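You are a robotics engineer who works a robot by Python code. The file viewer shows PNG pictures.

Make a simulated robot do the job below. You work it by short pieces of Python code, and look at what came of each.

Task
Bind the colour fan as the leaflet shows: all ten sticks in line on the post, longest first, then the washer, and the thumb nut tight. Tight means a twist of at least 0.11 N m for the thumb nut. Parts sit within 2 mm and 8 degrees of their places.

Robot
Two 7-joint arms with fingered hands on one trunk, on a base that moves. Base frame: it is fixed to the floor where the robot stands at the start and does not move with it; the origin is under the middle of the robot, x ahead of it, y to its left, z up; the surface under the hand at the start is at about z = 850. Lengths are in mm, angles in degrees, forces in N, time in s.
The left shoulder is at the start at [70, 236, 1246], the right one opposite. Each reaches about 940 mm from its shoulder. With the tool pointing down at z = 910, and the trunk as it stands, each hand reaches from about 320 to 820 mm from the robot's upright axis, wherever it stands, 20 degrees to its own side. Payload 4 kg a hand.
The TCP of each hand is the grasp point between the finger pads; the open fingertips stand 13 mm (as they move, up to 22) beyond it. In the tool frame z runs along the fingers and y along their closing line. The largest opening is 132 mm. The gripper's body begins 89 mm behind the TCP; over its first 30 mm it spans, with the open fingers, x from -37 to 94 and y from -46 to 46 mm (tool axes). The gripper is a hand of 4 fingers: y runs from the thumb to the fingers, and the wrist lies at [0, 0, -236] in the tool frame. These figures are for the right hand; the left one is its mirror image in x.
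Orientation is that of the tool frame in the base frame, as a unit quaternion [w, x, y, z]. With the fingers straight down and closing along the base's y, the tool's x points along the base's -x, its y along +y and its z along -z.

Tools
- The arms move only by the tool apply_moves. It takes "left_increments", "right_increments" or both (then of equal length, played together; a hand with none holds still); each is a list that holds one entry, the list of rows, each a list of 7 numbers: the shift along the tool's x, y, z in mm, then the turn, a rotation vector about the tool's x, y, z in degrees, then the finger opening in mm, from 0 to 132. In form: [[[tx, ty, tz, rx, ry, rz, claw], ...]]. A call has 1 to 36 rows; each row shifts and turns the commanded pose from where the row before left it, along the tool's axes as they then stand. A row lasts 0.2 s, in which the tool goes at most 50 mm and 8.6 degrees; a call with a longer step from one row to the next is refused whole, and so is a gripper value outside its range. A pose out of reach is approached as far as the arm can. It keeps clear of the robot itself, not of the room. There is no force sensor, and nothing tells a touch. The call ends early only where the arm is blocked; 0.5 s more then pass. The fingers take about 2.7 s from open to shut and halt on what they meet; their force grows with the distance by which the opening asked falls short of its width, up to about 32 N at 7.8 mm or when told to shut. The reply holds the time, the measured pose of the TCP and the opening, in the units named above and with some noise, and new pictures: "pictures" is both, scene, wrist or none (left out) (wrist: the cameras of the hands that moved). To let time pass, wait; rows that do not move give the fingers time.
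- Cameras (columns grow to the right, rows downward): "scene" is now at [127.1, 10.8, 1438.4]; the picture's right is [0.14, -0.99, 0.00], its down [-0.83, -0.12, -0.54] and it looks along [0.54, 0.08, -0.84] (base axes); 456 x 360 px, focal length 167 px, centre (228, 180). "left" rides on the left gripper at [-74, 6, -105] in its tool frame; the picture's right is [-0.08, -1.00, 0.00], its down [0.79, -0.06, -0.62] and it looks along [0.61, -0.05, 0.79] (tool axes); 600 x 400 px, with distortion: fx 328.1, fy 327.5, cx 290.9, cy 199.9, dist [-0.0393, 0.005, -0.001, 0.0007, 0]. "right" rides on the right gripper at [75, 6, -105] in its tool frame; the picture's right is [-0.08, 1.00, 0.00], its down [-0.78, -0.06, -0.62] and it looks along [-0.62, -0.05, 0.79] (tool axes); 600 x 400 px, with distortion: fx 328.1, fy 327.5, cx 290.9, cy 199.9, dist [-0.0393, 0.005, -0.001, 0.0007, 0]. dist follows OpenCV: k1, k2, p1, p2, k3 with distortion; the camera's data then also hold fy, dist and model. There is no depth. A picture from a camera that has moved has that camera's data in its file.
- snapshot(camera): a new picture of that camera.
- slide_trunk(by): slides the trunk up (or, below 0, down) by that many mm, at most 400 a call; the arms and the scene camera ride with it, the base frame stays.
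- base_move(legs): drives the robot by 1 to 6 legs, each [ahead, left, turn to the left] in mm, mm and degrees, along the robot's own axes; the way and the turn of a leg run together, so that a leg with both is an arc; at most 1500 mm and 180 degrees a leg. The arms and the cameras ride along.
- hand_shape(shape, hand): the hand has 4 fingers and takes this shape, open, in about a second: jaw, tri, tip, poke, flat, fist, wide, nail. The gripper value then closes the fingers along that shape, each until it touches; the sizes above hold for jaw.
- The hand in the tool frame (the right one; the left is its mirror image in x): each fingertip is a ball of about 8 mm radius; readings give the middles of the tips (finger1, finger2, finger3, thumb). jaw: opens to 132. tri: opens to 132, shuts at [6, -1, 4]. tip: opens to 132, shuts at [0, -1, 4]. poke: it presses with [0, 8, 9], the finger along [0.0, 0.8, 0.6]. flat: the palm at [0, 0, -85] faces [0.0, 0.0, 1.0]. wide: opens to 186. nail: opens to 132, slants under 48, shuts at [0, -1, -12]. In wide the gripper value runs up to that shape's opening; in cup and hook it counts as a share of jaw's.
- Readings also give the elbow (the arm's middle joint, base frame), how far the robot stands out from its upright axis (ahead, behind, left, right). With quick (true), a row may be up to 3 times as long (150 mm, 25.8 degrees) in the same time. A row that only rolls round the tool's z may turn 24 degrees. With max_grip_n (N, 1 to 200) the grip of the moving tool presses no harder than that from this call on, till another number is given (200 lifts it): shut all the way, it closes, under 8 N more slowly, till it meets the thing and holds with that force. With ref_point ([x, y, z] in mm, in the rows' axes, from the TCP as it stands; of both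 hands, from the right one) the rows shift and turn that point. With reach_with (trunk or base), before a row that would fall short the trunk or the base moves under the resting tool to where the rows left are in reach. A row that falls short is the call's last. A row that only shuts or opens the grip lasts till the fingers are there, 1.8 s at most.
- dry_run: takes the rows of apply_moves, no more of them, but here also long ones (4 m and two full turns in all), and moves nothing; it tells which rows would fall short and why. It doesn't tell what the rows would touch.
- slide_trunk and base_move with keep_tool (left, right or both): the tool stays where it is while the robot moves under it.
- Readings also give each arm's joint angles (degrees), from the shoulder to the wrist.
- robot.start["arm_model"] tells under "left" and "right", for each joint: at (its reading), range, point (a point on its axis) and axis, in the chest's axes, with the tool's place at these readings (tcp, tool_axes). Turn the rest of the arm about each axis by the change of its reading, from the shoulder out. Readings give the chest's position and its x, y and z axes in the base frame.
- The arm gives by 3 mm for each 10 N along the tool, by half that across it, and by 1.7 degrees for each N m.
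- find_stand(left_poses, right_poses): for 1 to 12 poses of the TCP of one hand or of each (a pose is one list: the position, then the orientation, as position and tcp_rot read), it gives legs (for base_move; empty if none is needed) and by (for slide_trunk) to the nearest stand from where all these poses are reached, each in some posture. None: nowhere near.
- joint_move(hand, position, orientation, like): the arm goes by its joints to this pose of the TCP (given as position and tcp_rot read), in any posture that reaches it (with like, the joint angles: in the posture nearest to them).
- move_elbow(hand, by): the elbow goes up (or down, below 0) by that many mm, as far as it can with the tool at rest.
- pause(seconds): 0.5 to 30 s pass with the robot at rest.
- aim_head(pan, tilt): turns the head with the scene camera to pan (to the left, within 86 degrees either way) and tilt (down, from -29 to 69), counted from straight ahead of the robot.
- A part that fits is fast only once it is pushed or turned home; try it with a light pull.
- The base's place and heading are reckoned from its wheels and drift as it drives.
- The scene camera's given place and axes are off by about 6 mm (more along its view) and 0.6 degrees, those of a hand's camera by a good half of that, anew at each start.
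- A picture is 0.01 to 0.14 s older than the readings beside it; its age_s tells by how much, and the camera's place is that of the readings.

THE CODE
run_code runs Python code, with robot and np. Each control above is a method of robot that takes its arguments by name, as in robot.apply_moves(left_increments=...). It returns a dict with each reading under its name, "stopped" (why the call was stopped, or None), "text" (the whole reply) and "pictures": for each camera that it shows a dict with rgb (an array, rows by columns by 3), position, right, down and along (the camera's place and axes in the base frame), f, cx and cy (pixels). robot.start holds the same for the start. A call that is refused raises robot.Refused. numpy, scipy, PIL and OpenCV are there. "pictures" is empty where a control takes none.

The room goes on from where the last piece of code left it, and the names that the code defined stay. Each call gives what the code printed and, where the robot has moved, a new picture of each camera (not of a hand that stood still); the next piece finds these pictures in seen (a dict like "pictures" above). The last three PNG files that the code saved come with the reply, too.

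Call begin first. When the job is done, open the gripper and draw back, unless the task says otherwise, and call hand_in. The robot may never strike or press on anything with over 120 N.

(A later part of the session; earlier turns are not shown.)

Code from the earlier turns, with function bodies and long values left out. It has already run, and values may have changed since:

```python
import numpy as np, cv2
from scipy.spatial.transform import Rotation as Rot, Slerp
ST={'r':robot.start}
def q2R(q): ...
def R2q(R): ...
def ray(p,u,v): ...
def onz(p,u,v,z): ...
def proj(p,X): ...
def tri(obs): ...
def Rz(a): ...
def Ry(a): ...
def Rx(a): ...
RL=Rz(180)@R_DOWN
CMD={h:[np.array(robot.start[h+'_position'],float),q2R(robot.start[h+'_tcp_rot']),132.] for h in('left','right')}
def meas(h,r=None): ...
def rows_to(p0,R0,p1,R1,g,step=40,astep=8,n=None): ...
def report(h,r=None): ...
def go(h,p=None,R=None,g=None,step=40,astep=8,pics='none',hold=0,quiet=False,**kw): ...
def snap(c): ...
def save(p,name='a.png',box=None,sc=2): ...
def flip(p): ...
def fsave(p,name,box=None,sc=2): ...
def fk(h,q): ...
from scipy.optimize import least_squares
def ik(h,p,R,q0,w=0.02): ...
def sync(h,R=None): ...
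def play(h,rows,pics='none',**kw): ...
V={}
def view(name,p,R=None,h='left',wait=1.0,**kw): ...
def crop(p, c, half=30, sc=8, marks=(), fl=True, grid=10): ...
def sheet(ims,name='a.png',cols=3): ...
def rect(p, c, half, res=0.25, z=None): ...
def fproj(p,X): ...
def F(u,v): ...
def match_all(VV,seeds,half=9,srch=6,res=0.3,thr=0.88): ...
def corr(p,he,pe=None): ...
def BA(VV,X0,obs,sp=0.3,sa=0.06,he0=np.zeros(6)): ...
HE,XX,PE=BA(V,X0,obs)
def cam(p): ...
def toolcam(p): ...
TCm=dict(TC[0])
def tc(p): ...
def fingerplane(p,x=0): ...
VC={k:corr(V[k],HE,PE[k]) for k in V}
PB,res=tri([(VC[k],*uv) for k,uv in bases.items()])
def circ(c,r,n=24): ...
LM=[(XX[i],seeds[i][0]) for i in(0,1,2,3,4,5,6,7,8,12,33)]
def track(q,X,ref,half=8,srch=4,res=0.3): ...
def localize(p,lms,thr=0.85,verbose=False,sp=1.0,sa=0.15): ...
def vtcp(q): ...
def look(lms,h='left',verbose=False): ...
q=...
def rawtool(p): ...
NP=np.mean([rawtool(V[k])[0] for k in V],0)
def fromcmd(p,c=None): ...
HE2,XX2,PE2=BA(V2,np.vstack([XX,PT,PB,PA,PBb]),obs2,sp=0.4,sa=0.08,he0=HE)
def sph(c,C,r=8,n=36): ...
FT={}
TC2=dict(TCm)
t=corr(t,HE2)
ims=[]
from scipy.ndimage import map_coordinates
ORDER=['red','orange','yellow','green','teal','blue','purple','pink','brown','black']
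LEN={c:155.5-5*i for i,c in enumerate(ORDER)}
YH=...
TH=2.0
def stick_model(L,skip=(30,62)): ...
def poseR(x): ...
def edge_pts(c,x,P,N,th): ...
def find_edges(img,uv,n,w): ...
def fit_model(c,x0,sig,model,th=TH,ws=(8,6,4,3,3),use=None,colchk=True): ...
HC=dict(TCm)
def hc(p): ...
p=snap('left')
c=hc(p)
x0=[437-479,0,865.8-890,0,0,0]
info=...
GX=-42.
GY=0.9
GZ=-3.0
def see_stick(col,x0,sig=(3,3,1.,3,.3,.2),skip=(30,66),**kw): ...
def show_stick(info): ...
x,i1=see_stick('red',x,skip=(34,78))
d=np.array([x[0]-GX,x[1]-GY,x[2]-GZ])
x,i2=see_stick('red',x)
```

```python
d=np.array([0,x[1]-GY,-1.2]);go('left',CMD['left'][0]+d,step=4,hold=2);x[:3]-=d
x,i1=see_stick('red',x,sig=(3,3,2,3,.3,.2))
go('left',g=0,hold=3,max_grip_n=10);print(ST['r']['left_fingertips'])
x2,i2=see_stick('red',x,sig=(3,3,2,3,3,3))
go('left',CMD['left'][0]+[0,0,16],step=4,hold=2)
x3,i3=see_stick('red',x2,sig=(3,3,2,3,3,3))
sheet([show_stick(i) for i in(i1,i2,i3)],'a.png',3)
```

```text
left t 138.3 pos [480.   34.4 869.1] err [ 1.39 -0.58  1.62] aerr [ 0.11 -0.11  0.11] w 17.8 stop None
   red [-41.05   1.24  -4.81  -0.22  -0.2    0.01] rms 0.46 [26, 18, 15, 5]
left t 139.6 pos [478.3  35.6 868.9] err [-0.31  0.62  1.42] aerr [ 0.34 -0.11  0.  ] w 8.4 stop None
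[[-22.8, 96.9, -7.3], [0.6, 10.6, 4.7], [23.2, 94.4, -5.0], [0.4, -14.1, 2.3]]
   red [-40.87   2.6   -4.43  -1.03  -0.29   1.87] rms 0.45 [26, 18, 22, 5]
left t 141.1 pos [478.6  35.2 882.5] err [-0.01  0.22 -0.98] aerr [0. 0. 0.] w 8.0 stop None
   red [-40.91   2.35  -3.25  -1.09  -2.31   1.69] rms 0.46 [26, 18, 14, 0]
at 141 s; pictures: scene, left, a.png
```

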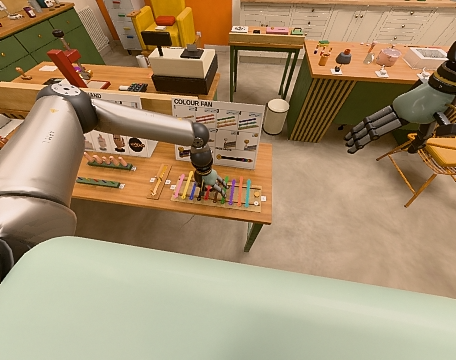

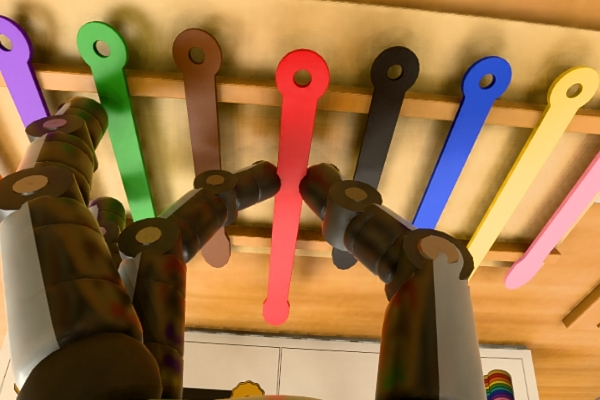

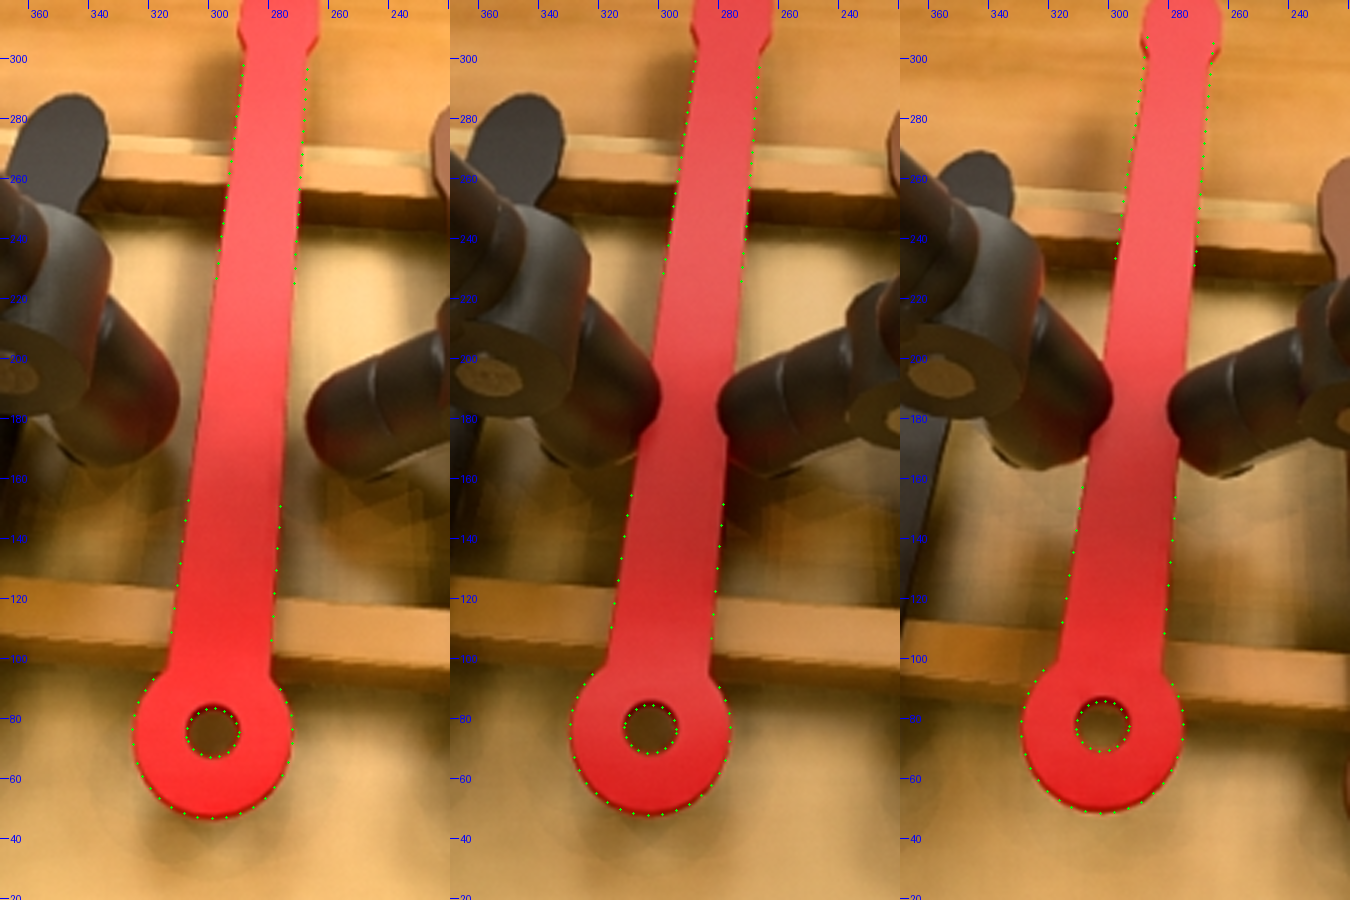

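```python
def fit_model(c,x0,sig,model,th=TH,ws=(9,6,4,3,3),use=None,colchk=True):
    P,N,K=model;img=cv2.GaussianBlur(c['rgb'].astype(np.float32),(0,0),0.6);x=np.array(x0,float);x0=x.copy();sig=np.array(sig,float)
    for w in ws:
        uv,n=edge_pts(c,x,P,N,th);off,con,a=find_edges(img,uv,n,w)
        wt=np.clip((con-12)/40,0,1)
        if w>5: wt=wt*(K!=1)
        if use is not None: wt=wt*np.isin(K,use)
        if colchk and w<=4:
            Q=fproj(c,(P-N*np.where(K<2,3,5)[:,None])@poseR(x).T+x[:3])
            col=np.stack([map_coordinates(img[...,k],[Q[:,1],Q[:,0]],order=1,mode='nearest') for k in range(3)],-1)
            wt=wt*(np.linalg.norm(a-col,axis=1)<40)
        wt=wt*np.where(K==1,0.5,1)
        tg=uv+off[:,None]*n
        def f(x):
            u,_=edge_pts(c,x,P,N,th);return np.r_[wt*np.einsum('ij,ij->i',u-tg,n)/0.4,(x-x0)/sig]
        x=least_squares(f,x,loss='soft_l1',max_nfev=12).x
    u,_=edge_pts(c,x,P,N,th);e=np.einsum('ij,ij->i',u-tg,n)
    info=dict(uv=u,tg=tg[wt>0.3],rms=np.sqrt((wt*e*e).sum()/(wt.sum()+1e-9)),n=[int((wt[K==k]>.3).sum()) for k in range(4)],bias=[float(np.round(-np.average(e[K==k],weights=wt[K==k]+1e-9),2)) if (K==k).any() else 0 for k in range(4)])
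    return x,info
def show_stick(info): return crop(info['p'],(295,185),(75,155),3,[info['uv']],grid=20)
for i in(i1,i2,i3):
    xx,inf=fit_model(hc(i['p']),x2,(3,3,2,3,3,3),stick_model(LEN['red'],(30,66)));print(xx,inf['rms'],inf['n'],inf['bias'])
go('left',[479,35,930],step=15)
go('left',[478,285,930],step=35,hold=2)
x4,i4=see_stick('red',xx,sig=(3,3,2,3,3,3))
go('left',g=5,hold=3);print(ST['r']['left_fingertips'])
x5,i5=see_stick('red',x4,sig=(3,3,2,3,3,3))
sheet([show_stick(i) for i in(i4,i5)],'a.png',2)
```

```text
[-40.98   1.24  -5.15  -0.22  -0.32   0.51] 0.3221669157544783 [26, 18, 52, 5] [-0.02, -0.58, -0.02, 0.01]
[-40.81   2.62  -4.75  -1.06  -0.38   2.05] 0.3165276228594309 [26, 18, 52, 5] [0.0, -0.66, -0.07, 0.07]
[-40.77   2.4   -3.99  -1.02  -0.58   1.19] 0.3992439156379687 [26, 18, 52, 5] [0.06, -0.54, -0.23, 0.16]
left t 142.2 pos [480.7  35.1 929.4] err [ 1.7  0.1 -0.6] aerr [0. 0. 0.] w 8.0 stop None
left t 145.2 pos [479.1 284.4 929.3] err [ 1.1 -0.6 -0.7] aerr [0. 0. 0.] w 8.0 stop None
   red [-40.91   2.22  -2.3   -0.73   2.23   1.7 ] rms 0.16 [26, 18, 52, 5]
left t 146.2 pos [479.  284.4 929.2] err [ 1.  -0.6 -0.8] aerr [0. 0. 0.] w 8.0 stop None
[[-23.1, 78.0, 3.9], [0.6, 10.6, 4.7], [23.2, 80.2, 3.6], [0.4, -14.1, 2.3]]
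   red [-40.91   2.21  -2.31  -0.73   2.21   1.86] rms 0.19 [26, 18, 52, 5]
at 146 s; pictures: scene, left, a.png
```

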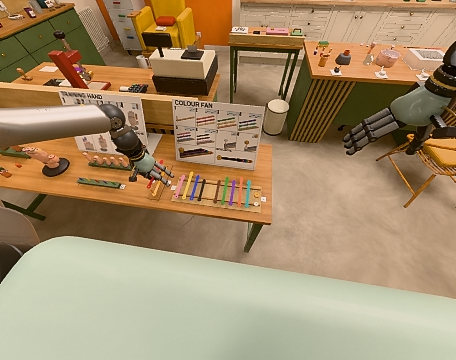

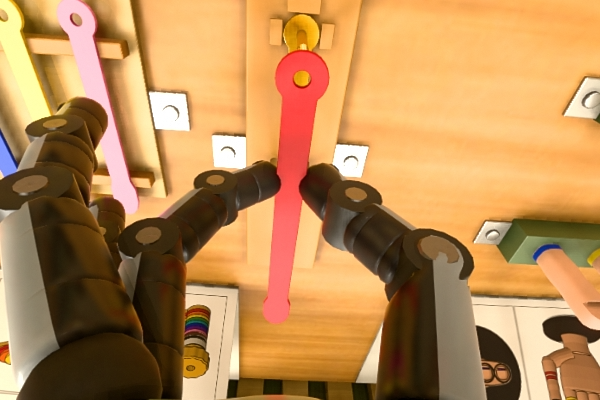

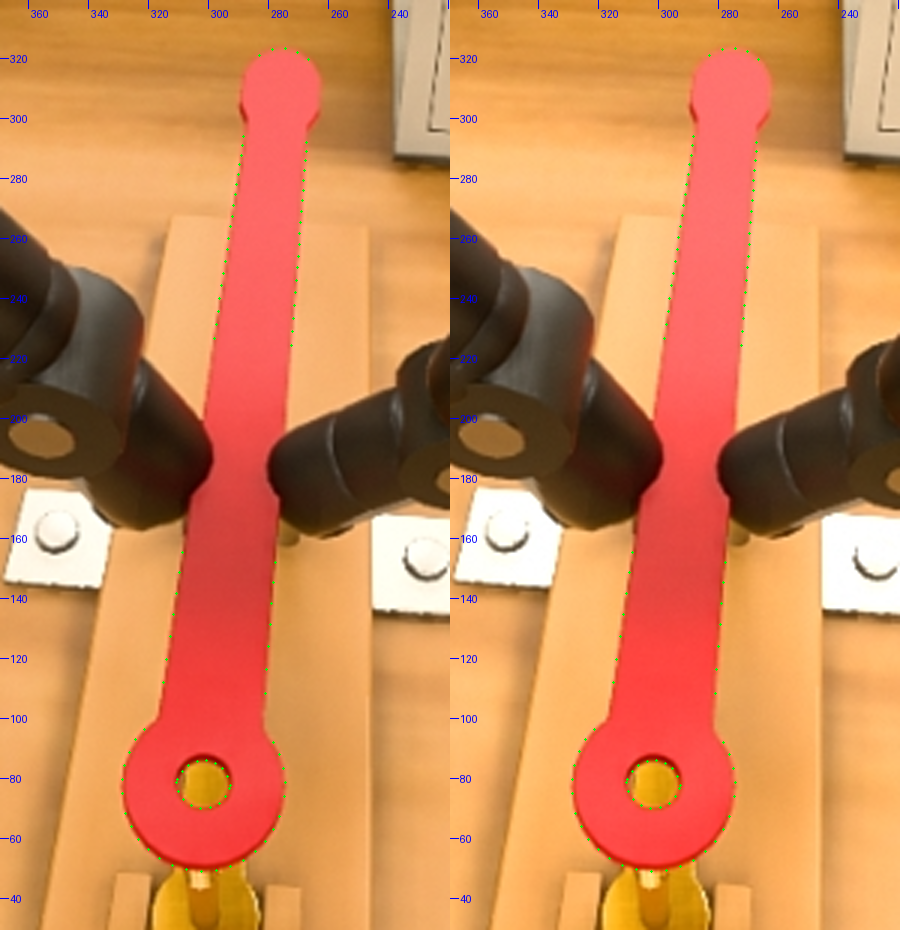

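```python
REF=q;VC['ref']=REF
print(REF['position'],REF['pe'])
POST=np.array([437.15,287.0,901.0])
Rl=Rz(0.6)@Ry(-1.8)
def handR(R): return R@RL.T
def hole_target(xs,Rh,H): return np.array(H)-Rh@xs[:3]
go('left',hole_target(x5,Rl,POST+[0,1.2,8]),Rl@RL,step=6,hold=2)
p=snap('left');qq=localize(p,LM,verbose=True)
x6,i6=see_stick('red',x5,sig=(3,3,2,3,3,3))
t,R=vtcp(qq);Hh=t+handR(R)@x6[:3];print('hole',Hh,Hh-POST)
a=crop(REF,fproj(REF,POST-[0,0,10])[0],50,6,[fproj(REF,circ(POST,1.6,12)),fproj(REF,circ(PB,9))])
b=crop(qq,fproj(qq,POST-[0,0,10])[0],50,6,[fproj(qq,circ(POST,1.6,12)),fproj(qq,circ(PB,9))])
sheet([a,b],'a.png',2)
```

```text
[ 406.9   282.09 1019.04] [ 0.3  -0.54 -0.44  0.01  0.   -0.06]
left t 147.3 pos [478.4 286.8 912.3] err [ 0.42  0.38 -0.29] aerr [-0.24 -0.03  0.08] w 8.0 stop None
few landmarks [2]
   red [-40.74   2.22  -2.34  -0.72   2.22   0.97] rms 0.35 [26, 18, 52, 5]
hole [438.88 287.21 908.41] [1.73 0.21 7.41]
at 147 s; pictures: scene, left, a.png
```

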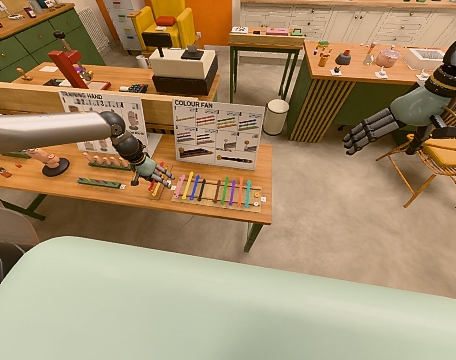

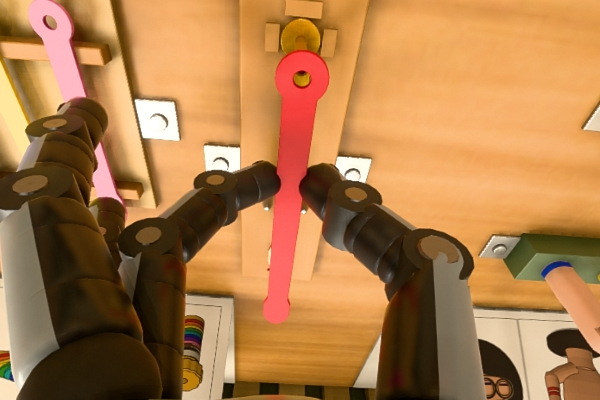

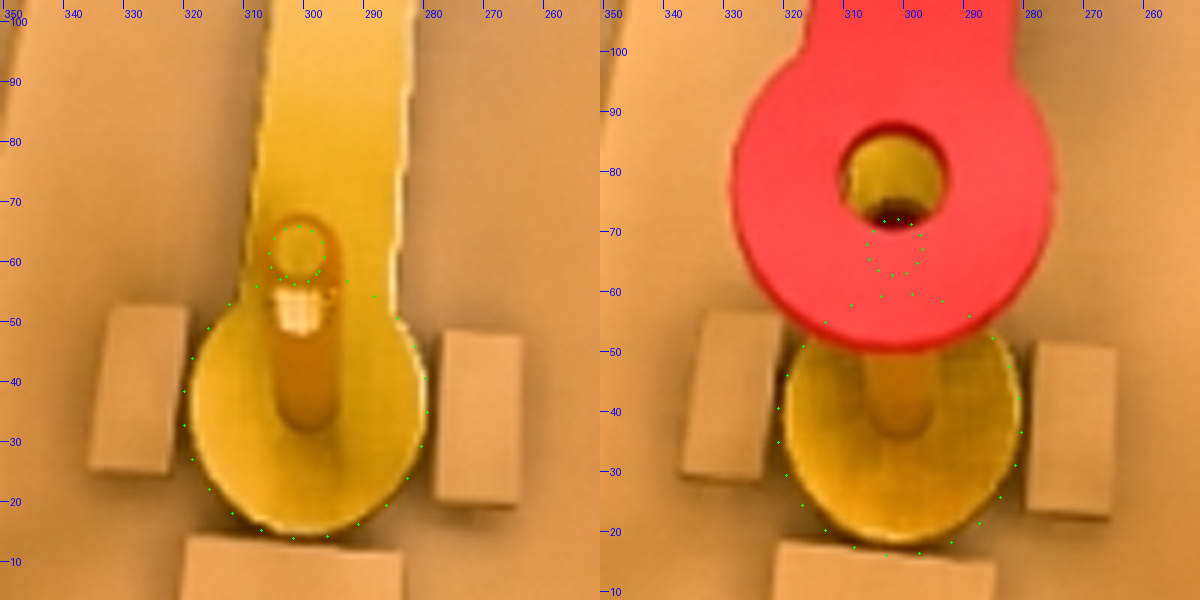

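```python
LMJ=[(onz(REF,u,v,z),'ref',h) for u,v,z,h in[(333,52.5,860.3,3),(335.5,26,860.3,3),(265,48.5,860.3,3),(265.5,19.5,860.3,3),(321,14,860.3,2.5),(285,12,860.3,2.5),
      (176,99,853,5),(178,140,853,5),(204,145,853,4),(371,157,853,4),(499,246,853,8),(234,301,851,6),(128,20,855.7,0)] if h]
def localize(p,lms,thr=0.88,verbose=False,sp=1.5,sa=0.12,cmd=None):
    if cmd is not None:
        # prior: midway between reading and command
        c=fromcmd(p,cmd);p=dict(p);p['position']=(p['position']+c['position']+cmd[1]@(TCn-NP))/2
    q=cam(p);O=[];U=[];used=[]
    for i,lm in enumerate(lms):
        X,k=lm[:2];t=track(q,X,VC[k],half=lm[2] if len(lm)>2 else 8,srch=3.5,res=0.25)
        if t is not None and t[1]>thr: O.append(X);U.append(t[0]);used.append(i)
    q['used']=used;q['pe']=np.zeros(6)
    if len(O)<3: print('few landmarks',used);return q
    O=np.array(O);U=np.array(U)
    f=lambda x:np.r_[(fproj(corr(p,HE,x),O)-U).ravel()/0.25,x/[sp,sp,sp,sa,sa,sa]]
    s=least_squares(f,np.zeros(6),loss='cauchy');q=corr(p,HE,s.x);q['pe']=s.x;q['used']=used
    q['res']=np.linalg.norm(fproj(q,O)-U,axis=1)
    if verbose: print('  lm',used,'pe',s.x,'res',q['res'].round(1))
    return q
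TCn=NP.copy()
def state(col,xs,verbose=False):
    p=snap('left');qq=localize(p,LMJ,verbose=verbose,cmd=CMD['left'][:2])
    x,info=fit_model(hc(p),xs,(2,2,1,2,1.5,1.5),stick_model(LEN[col],(30,66)),ws=(6,4,3))
    t,R=vtcp(qq);Rh=handR(R);H=t+Rh@x[:3];e=Rot.from_matrix(Rh@poseR(x)).as_euler('ZYX',degrees=True)
    print('  in hand',x,'| hole-post',H-POST,'ypr',e,'lm',len(qq['used']),'rms %.2f'%info['rms'])
    info['q']=qq;info['p']=p;info['H']=H;info['e']=e
    return x,info
def show_hole(info,half=40,sc=5):
    qq=info['q'];return crop(qq,(300,66),half,sc,[fproj(qq,circ(POST,1.6,12))])
xs,ia=state('red',x6,True)
d=POST+[0,0,3.6]-ia['H'];go('left',CMD['left'][0]+d,step=3,hold=2)
xs,ib=state('red',xs,True)
sheet([show_hole(ia,40,7),show_hole(ib,40,7)],'a.png',2)
```

```text
lm [1, 2, 3, 4, 5, 6, 7, 8, 9, 10, 11] pe [-0.   -0.04 -0.79 -0.02 -0.04 -0.05] res [0.5 0.3 0.2 0.4 0.3 0.  0.1 0.2 0.2 0.1 0.1]
  in hand [-40.61   2.24  -2.5   -0.72   2.21   0.82] | hole-post [1.27 0.22 6.78] ypr [-0.22  0.26  0.41] lm 11 rms 0.34
left t 148.2 pos [478.2 285.8 909. ] err [ 1.49 -0.4  -0.41] aerr [-0.24 -0.03  0.08] w 8.0 stop None
  lm [1, 2, 3, 4, 5, 6, 7, 8, 9, 10, 11] pe [ 0.74 -0.51  0.05 -0.12 -0.03 -0.08] res [0.5 0.3 0.2 0.2 0.5 0.  0.  0.1 0.1 0.1 0.3]
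  in hand [-40.42   2.26  -2.63  -0.72   2.19   0.96] | hole-post [-0.08  0.33  3.92] ypr [-0.19  0.32  0.62] lm 11 rms 0.32
at 148 s; pictures: scene, a.png
```

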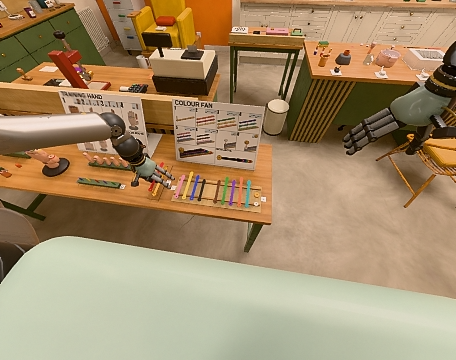

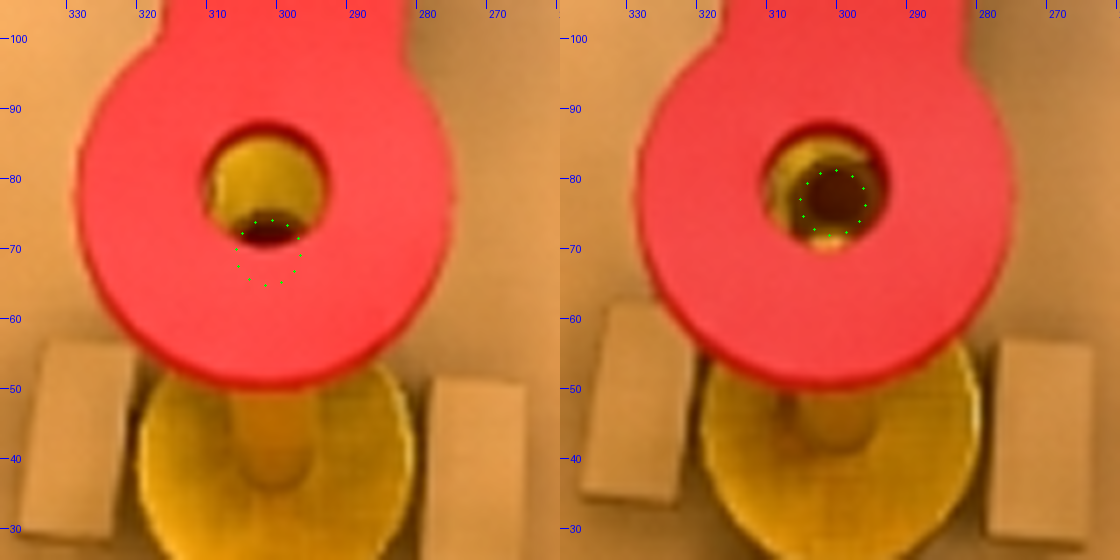

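```python
ims=[]
inf=ib
for zt in(0.5,-4,-10):
    d=POST+[0,0,zt]-inf['H'];go('left',CMD['left'][0]+d,step=2,hold=2,quiet=True)
    xs,inf=state('red',xs);ims.append(show_hole(inf,40,5))
    if abs(xs[4]-2.2)>2: print('pitch changed');break
sheet(ims,'a.png',3);fsave(inf['p'],'b.png')
```

```text
in hand [-40.43   2.24  -2.53  -0.72   2.26   1.26] | hole-post [ 0.01 -0.27  0.24] ypr [-0.19  0.28  0.91] lm 12 rms 0.39
  in hand [-39.51   2.02  -0.69  -0.44   4.58   0.41] | hole-post [ 1.   -0.87 -1.91] ypr [0.08 2.63 0.05] lm 12 rms 0.47
pitch changed
at 150 s; pictures: scene, left, a.png, b.png
```

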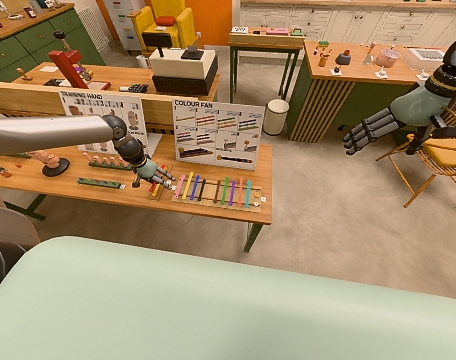

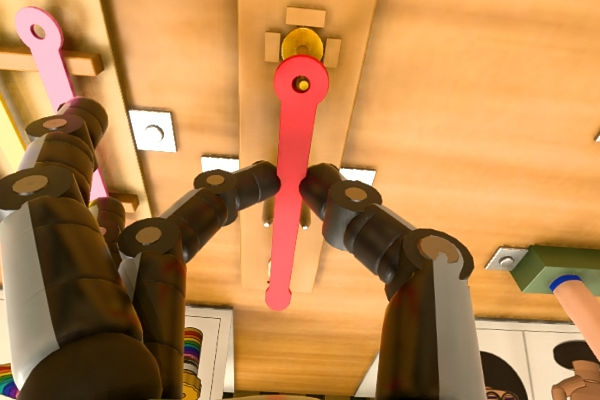

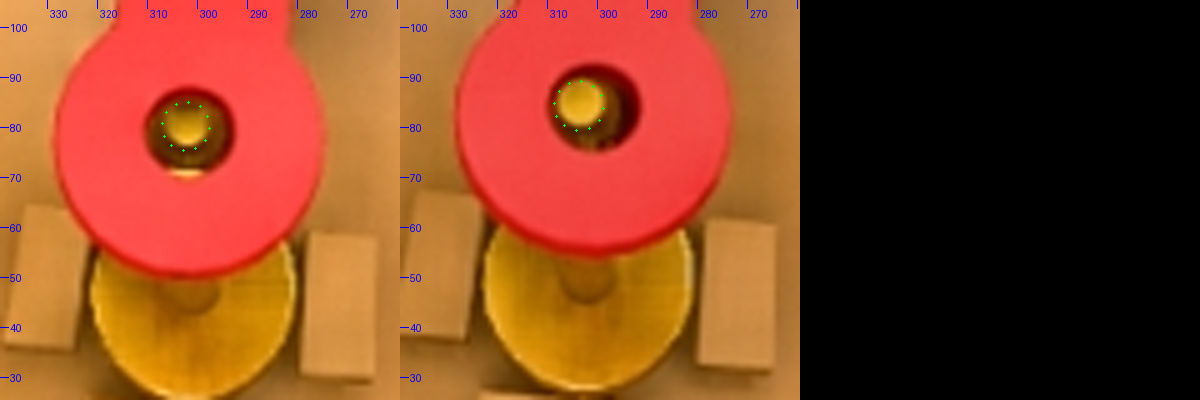

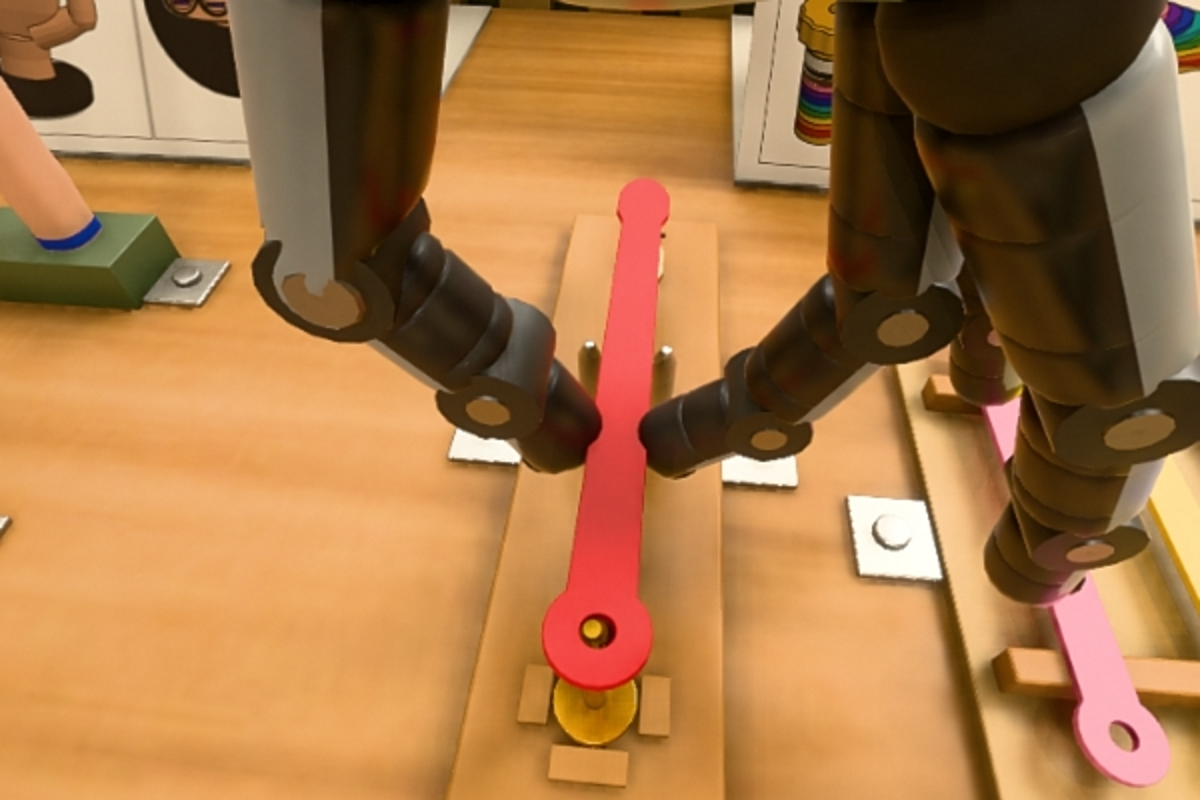

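```python
def refit(p,col,xs):
    best=None
    for dp in(0,-4,4,8):
        x0=xs.copy();Rr=Ry(dp);x0[4]+=dp;piv=np.array([0,xs[1],-4.]);x0[:3]=piv+Rr@(xs[:3]-piv)
        x,info=fit_model(hc(p),x0,(2,2,1.5,2,4,1.5),stick_model(LEN[col],(30,66)),ws=(7,4,3))
        sc=info['rms']+0.1*(5-info['n'][3])
        if best is None or sc<best[0]: best=(sc,x,info)
        if sc<0.36: break
    return best[1:]
def state(col,xs,verbose=False):
    p=snap('left');qq=localize(p,LMJ,verbose=verbose,cmd=CMD['left'][:2])
    x,info=refit(p,col,xs)
    t,R=vtcp(qq);Rh=handR(R);H=t+Rh@x[:3];e=Rot.from_matrix(Rh@poseR(x)).as_euler('ZYX',degrees=True)
    print('  in hand',x,'| hole-post',H-POST,'ypr',e,'tcp',t,'lm',len(qq['used']),'rms %.2f'%info['rms'],info['n'][3])
    info['q']=qq;info['p']=p;info['H']=H;info['e']=e;info['t']=t;info['Rh']=Rh
    return x,info
h0=np.array([-40.5,2.24,-2.55])
xs,inf=state('red',xs);ims=[]
for dz in(0,-5,-5,-5):
    e=POST-(inf['t']+inf['Rh']@h0);d=np.array([e[0],e[1],dz]);print('corr',d)
    go('left',CMD['left'][0]+d,step=2.5,hold=2,quiet=True)
    xs,inf=state('red',xs);ims.append(show_hole(inf,40,4))
    if abs(inf['e'][1])>10: print('pitch changed');break
sheet(ims,'a.png',4);fsave(inf['p'],'b.png')
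```

```text
in hand [-39.82   1.96   0.39  -0.32   6.7    0.36] | hole-post [ 0.65 -0.91 -0.84] ypr [ 0.19  4.75 -0.  ] tcp [477.63 284.51 901.14] lm 12 rms 0.45 5
corr [-0.07  0.66  0.  ]
  in hand [-39.93   1.99   0.38  -0.37   6.49   0.5 ] | hole-post [ 0.61 -0.92 -0.7 ] ypr [0.13 4.54 0.14] tcp [477.69 284.46 901.29] lm 12 rms 0.46 5
corr [-0.13  0.7  -5.  ]
  in hand [-40.41   2.2   -2.42  -0.64   2.87   0.78] | hole-post [ 0.63  0.37 -9.27] ypr [-0.11  1.01  0.48] tcp [478.12 285.57 895.47] lm 11 rms 0.39 5
corr [-0.55 -0.41 -5.  ]
  in hand [-40.4    2.08  -1.21  -0.47   4.36   1.09] | hole-post [  0.19  -0.24 -12.31] ypr [0.08 2.46 0.76] tcp [477.69 285.1  891.25] lm 11 rms 0.39 5
corr [-0.13  0.08 -5.  ]
  in hand [-39.78   2.04   1.04  -0.46   7.54   1.23] | hole-post [  0.24  -0.14 -15.33] ypr [0.07 5.67 0.86] tcp [477.2  285.22 885.94] lm 9 rms 0.35 5
at 154 s; pictures: scene, left, a.png, b.png
```

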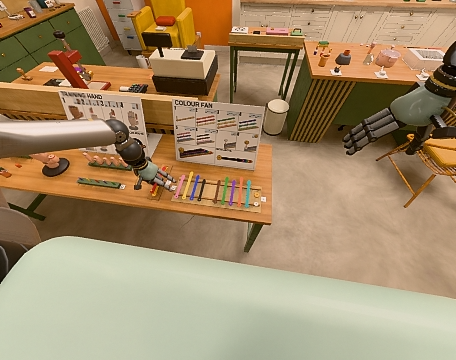

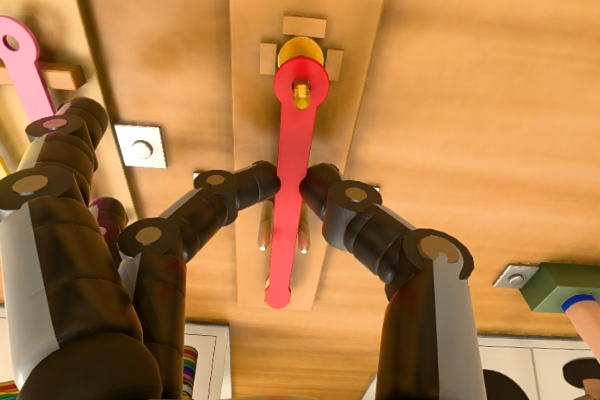

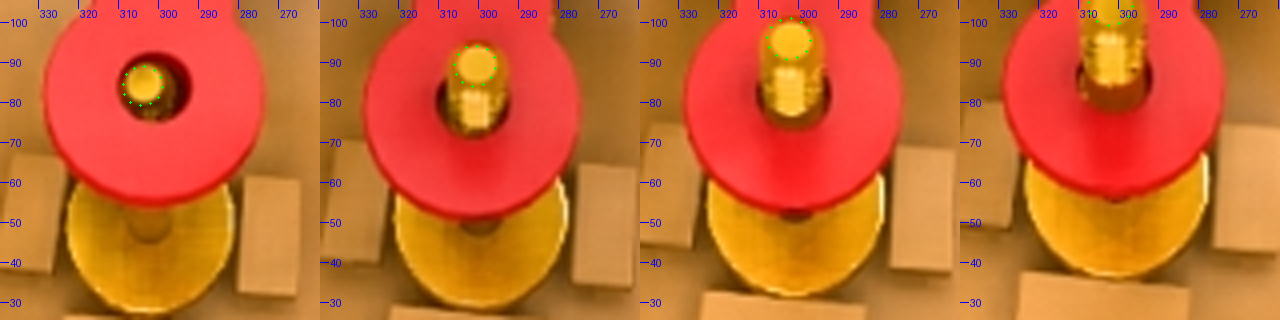

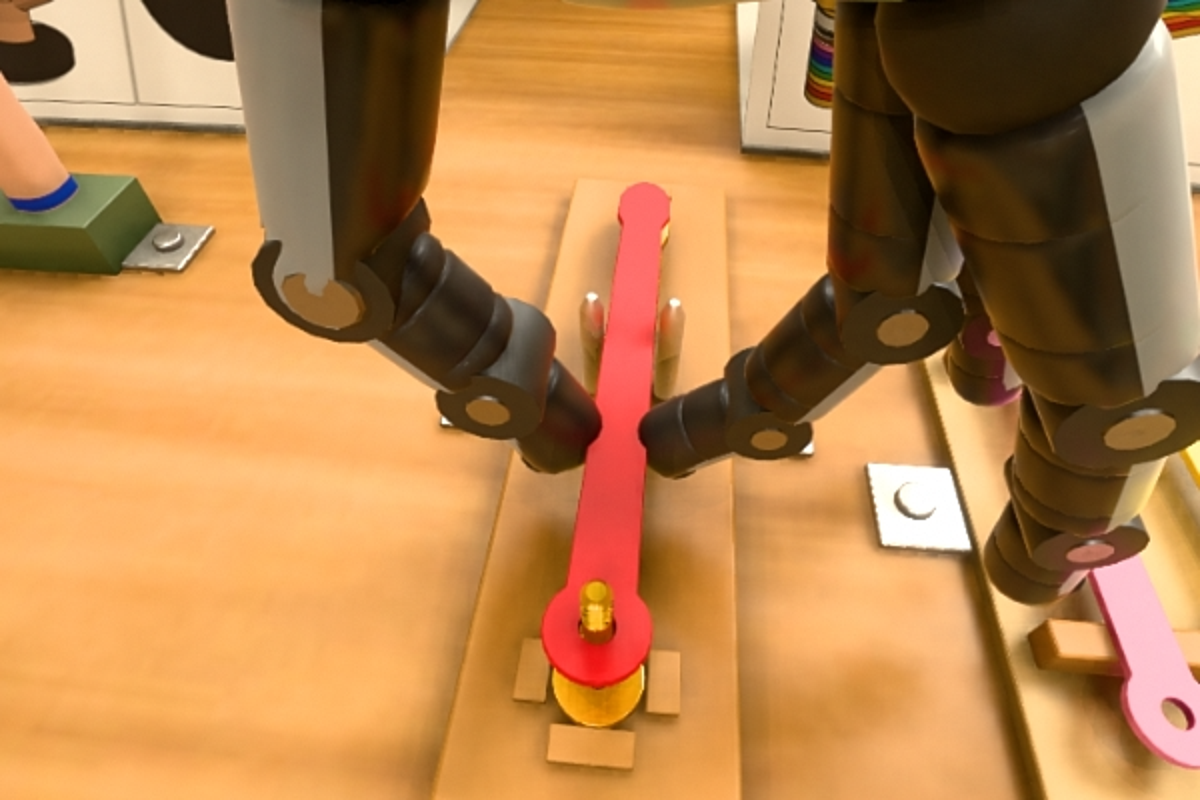

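```python
ims=[]
for dz in(-4,-5,-5):
    e=POST+[-0.5,0.2,0]-(inf['t']+inf['Rh']@h0);d=np.array([e[0],e[1],dz]);print('corr',d)
    go('left',CMD['left'][0]+d,step=2.5,hold=2,quiet=True)
    xs,inf=state('red',xs);ims.append(show_hole(inf,40,4))
    if abs(inf['e'][1])>12: print('pitch changed');break
sheet(ims,'a.png',3);fsave(inf['p'],'b.png');print(ST['r']['left_fingertips'],CMD['left'][0])
```

```text
corr [-0.13  0.16 -4.  ]
  in hand [-39.59   1.83   2.77  -0.24   9.96   1.85] | hole-post [  0.44   0.08 -17.23] ypr [0.18 8.06 1.42] tcp [477.26 285.58 882.33] lm 9 rms 0.48 5
corr [-0.2  -0.24 -5.  ]
  in hand [-39.87   1.99   0.7   -0.49   7.13   2.47] | hole-post [  0.32  -0.51 -24.62] ypr [-0.04  5.26  2.15] tcp [477.36 284.83 876.99] lm 7 rms 0.37 5
corr [-0.3   0.49 -5.  ]
  in hand [-39.7    1.87  -0.45  -0.49   5.11   3.74] | hole-post [  0.11  -0.   -29.88] ypr [-0.02  3.21  3.56] tcp [476.93 285.47 872.89] lm 6 rms 0.53 5
[[-23.1, 78.0, 3.9], [0.6, 10.6, 4.7], [23.2, 80.2, 3.6], [0.4, -14.1, 2.3]] [475.26 287.58 872.75]
at 157 s; pictures: scene, left, a.png, b.png
```

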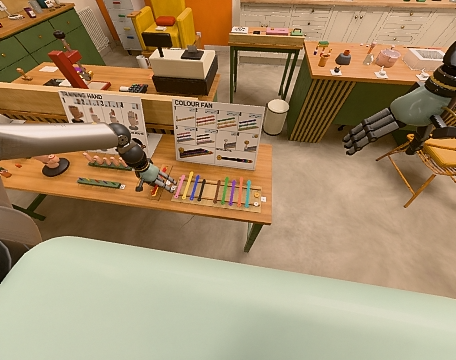

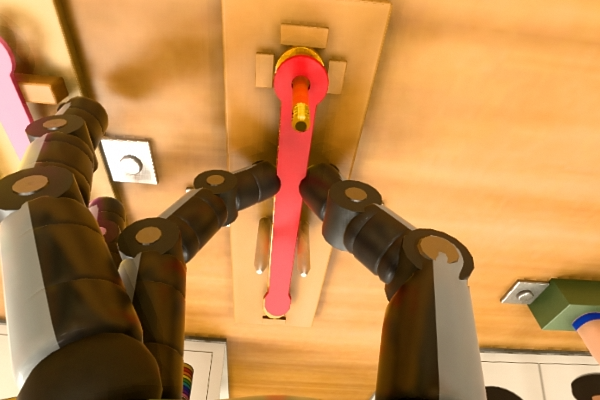

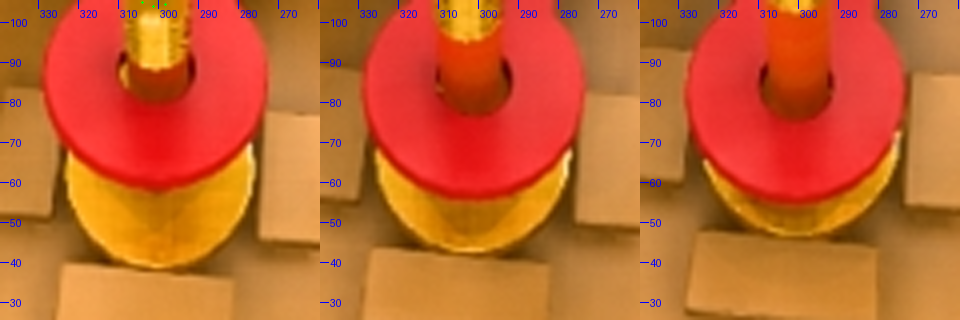

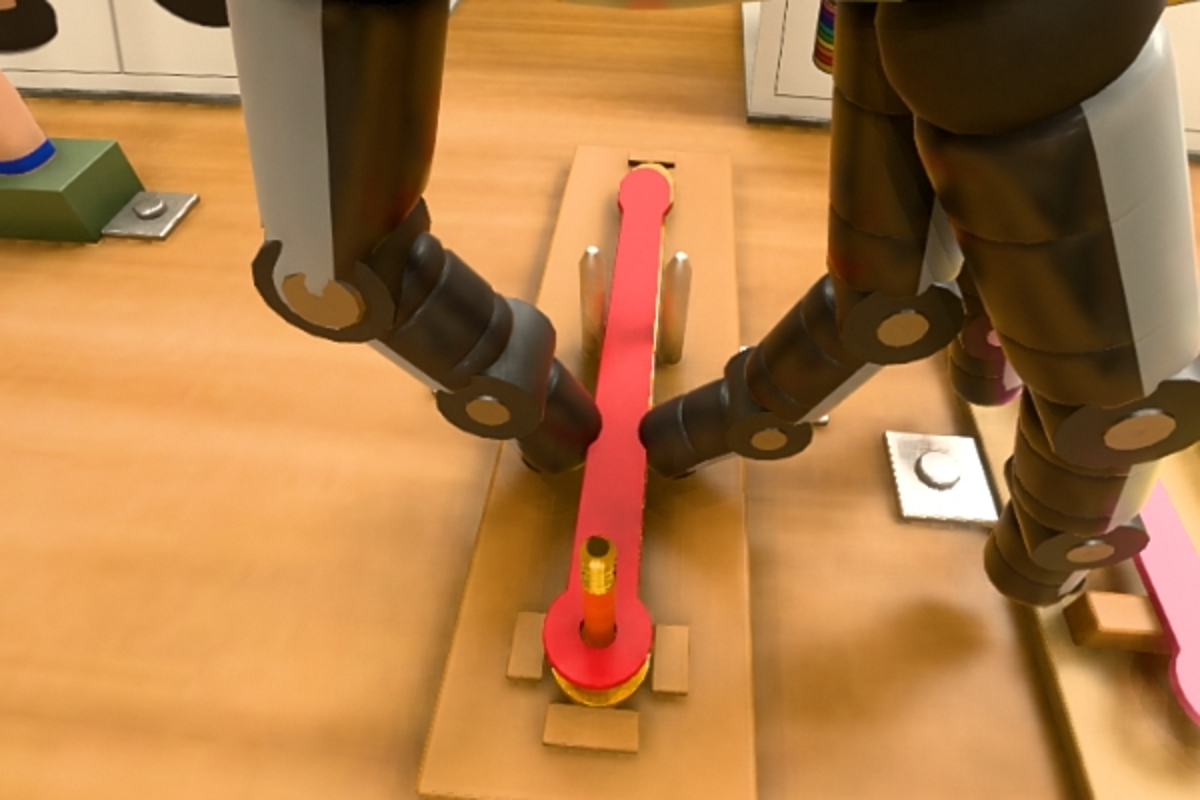

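```python
go('left',CMD['left'][0]+[0,0,-2],step=2.5,hold=1,quiet=True)
xs,inf=state('red',xs)
go('left',g=20,hold=2);print(ST['r']['left_fingertips'])
pa_=snap('left')
go('left',CMD['left'][0]+[0,0,45],step=12)
go('left',[465,287,925],RL,hold=2)
p=snap('left');qq=localize(p,LMJ,verbose=True,cmd=CMD['left'][:2])
x,info=fit_model(qq,[437.1,287,863,-0.1,0,0],(2,2,3,2,2,.5),stick_model(LEN['red'],(35,95)),use=(0,2,3));print(x,info['rms'],info['n'])
sheet([flip(pa_),flip(p)],'a.png',2)
```

```text
in hand [-39.83   1.78  -0.36  -0.6    4.05   3.54] | hole-post [  0.07   0.18 -30.55] ypr [-0.07  2.13  2.82] tcp [477.03 285.81 872.17] lm 6 rms 0.55 3
left t 159.7 pos [475.6 286.4 870.6] err [ 0.34 -1.18 -0.15] aerr [-0.01 -0.03 -0.03] w 18.2 stop None
[[-22.5, 95.0, -6.1], [0.4, 8.4, 1.3], [22.8, 93.2, -4.0], [0.4, -13.2, 1.3]]
left t 161.7 pos [475.3 286.2 915.2] err [ 0.04 -1.38 -0.55] aerr [-0.01 -0.15 -0.03] w 20.1 stop None
left t 162.6 pos [466.5 286.3 923.7] err [ 1.5 -0.7 -1.3] aerr [ 0.23 -0.    0.11] w 20.1 stop None
  lm [0, 1, 2, 3, 4, 5, 6, 7, 8, 9, 11] pe [ 0.66 -1.45 -1.37 -0.05 -0.06 -0.04] res [0.2 0.1 0.2 0.2 0.4 0.3 0.1 0.1 0.1 0.8 0.1]
[438.09 287.39 859.74  -0.15  -0.76   0.03] 0.48249362291986775 [26, 0, 36, 5]
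at 163 s; pictures: scene, left, a.png
```

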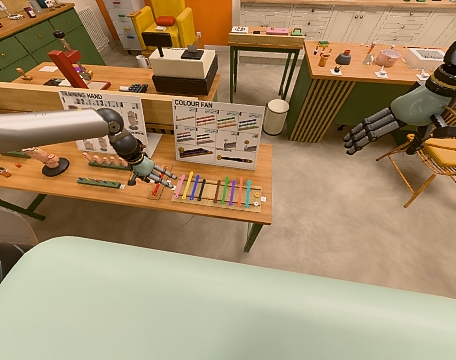

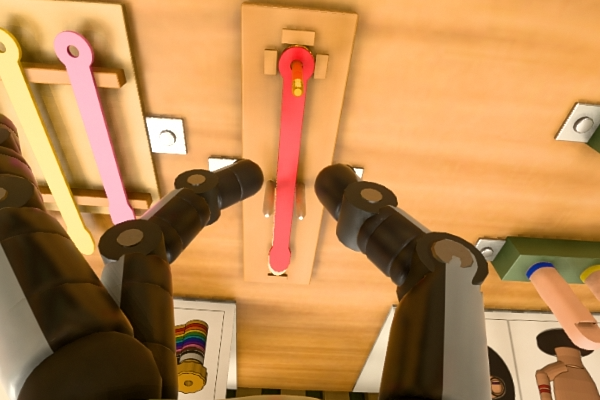

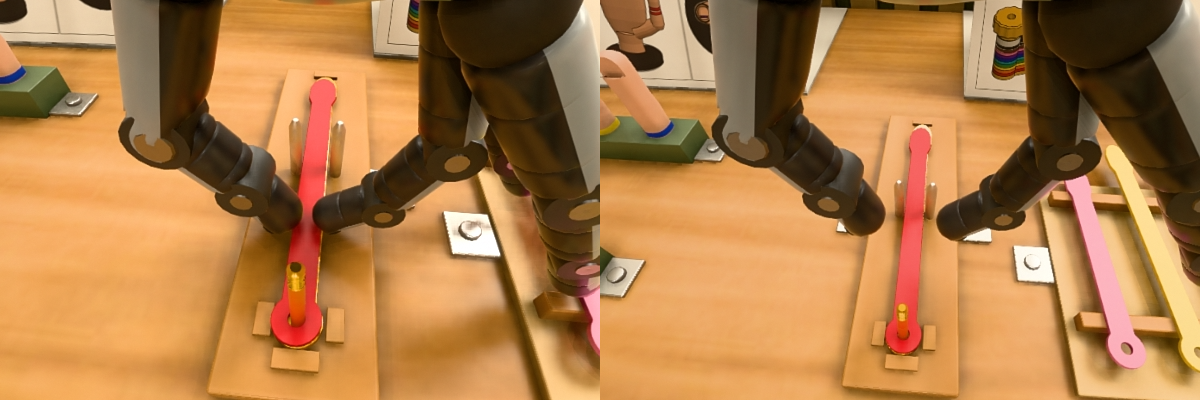

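```python
RS=Rz(70)@Ry(-22)@RL
go('left',[455,235,935],RL,g=110)
go('left',[450,245,900],RS,hold=2)
ps=snap('left');qs=cam(ps);print(ST['r']['left_joint angles'])
fsave(ps,'a.png')
sheet([crop(qs,fproj(qs,[437,287,875])[0],(70,60),6)],'b.png',1)
go('left',[455,235,935],RL,g=18)
```

```text
left t 163.6 pos [456.5 234.3 933. ] err [ 1.5 -0.7 -2. ] aerr [ 0.23 -0.    0.11] w 66.5 stop None
left t 166.3 pos [451.3 243.8 900.5] err [ 1.3 -1.2  0.5] aerr [-0.11 -0.2   0.22] w 108.2 stop None
[89.7, 49.5, -120.3, 112.6, -77.3, -27.8, 135.9]
left t 168.8 pos [455.6 234.7 934.9] err [ 0.6 -0.3 -0.1] aerr [-0.    0.11  0.  ] w 20.0 stop None
at 169 s; pictures: scene, left, a.png, b.png
```

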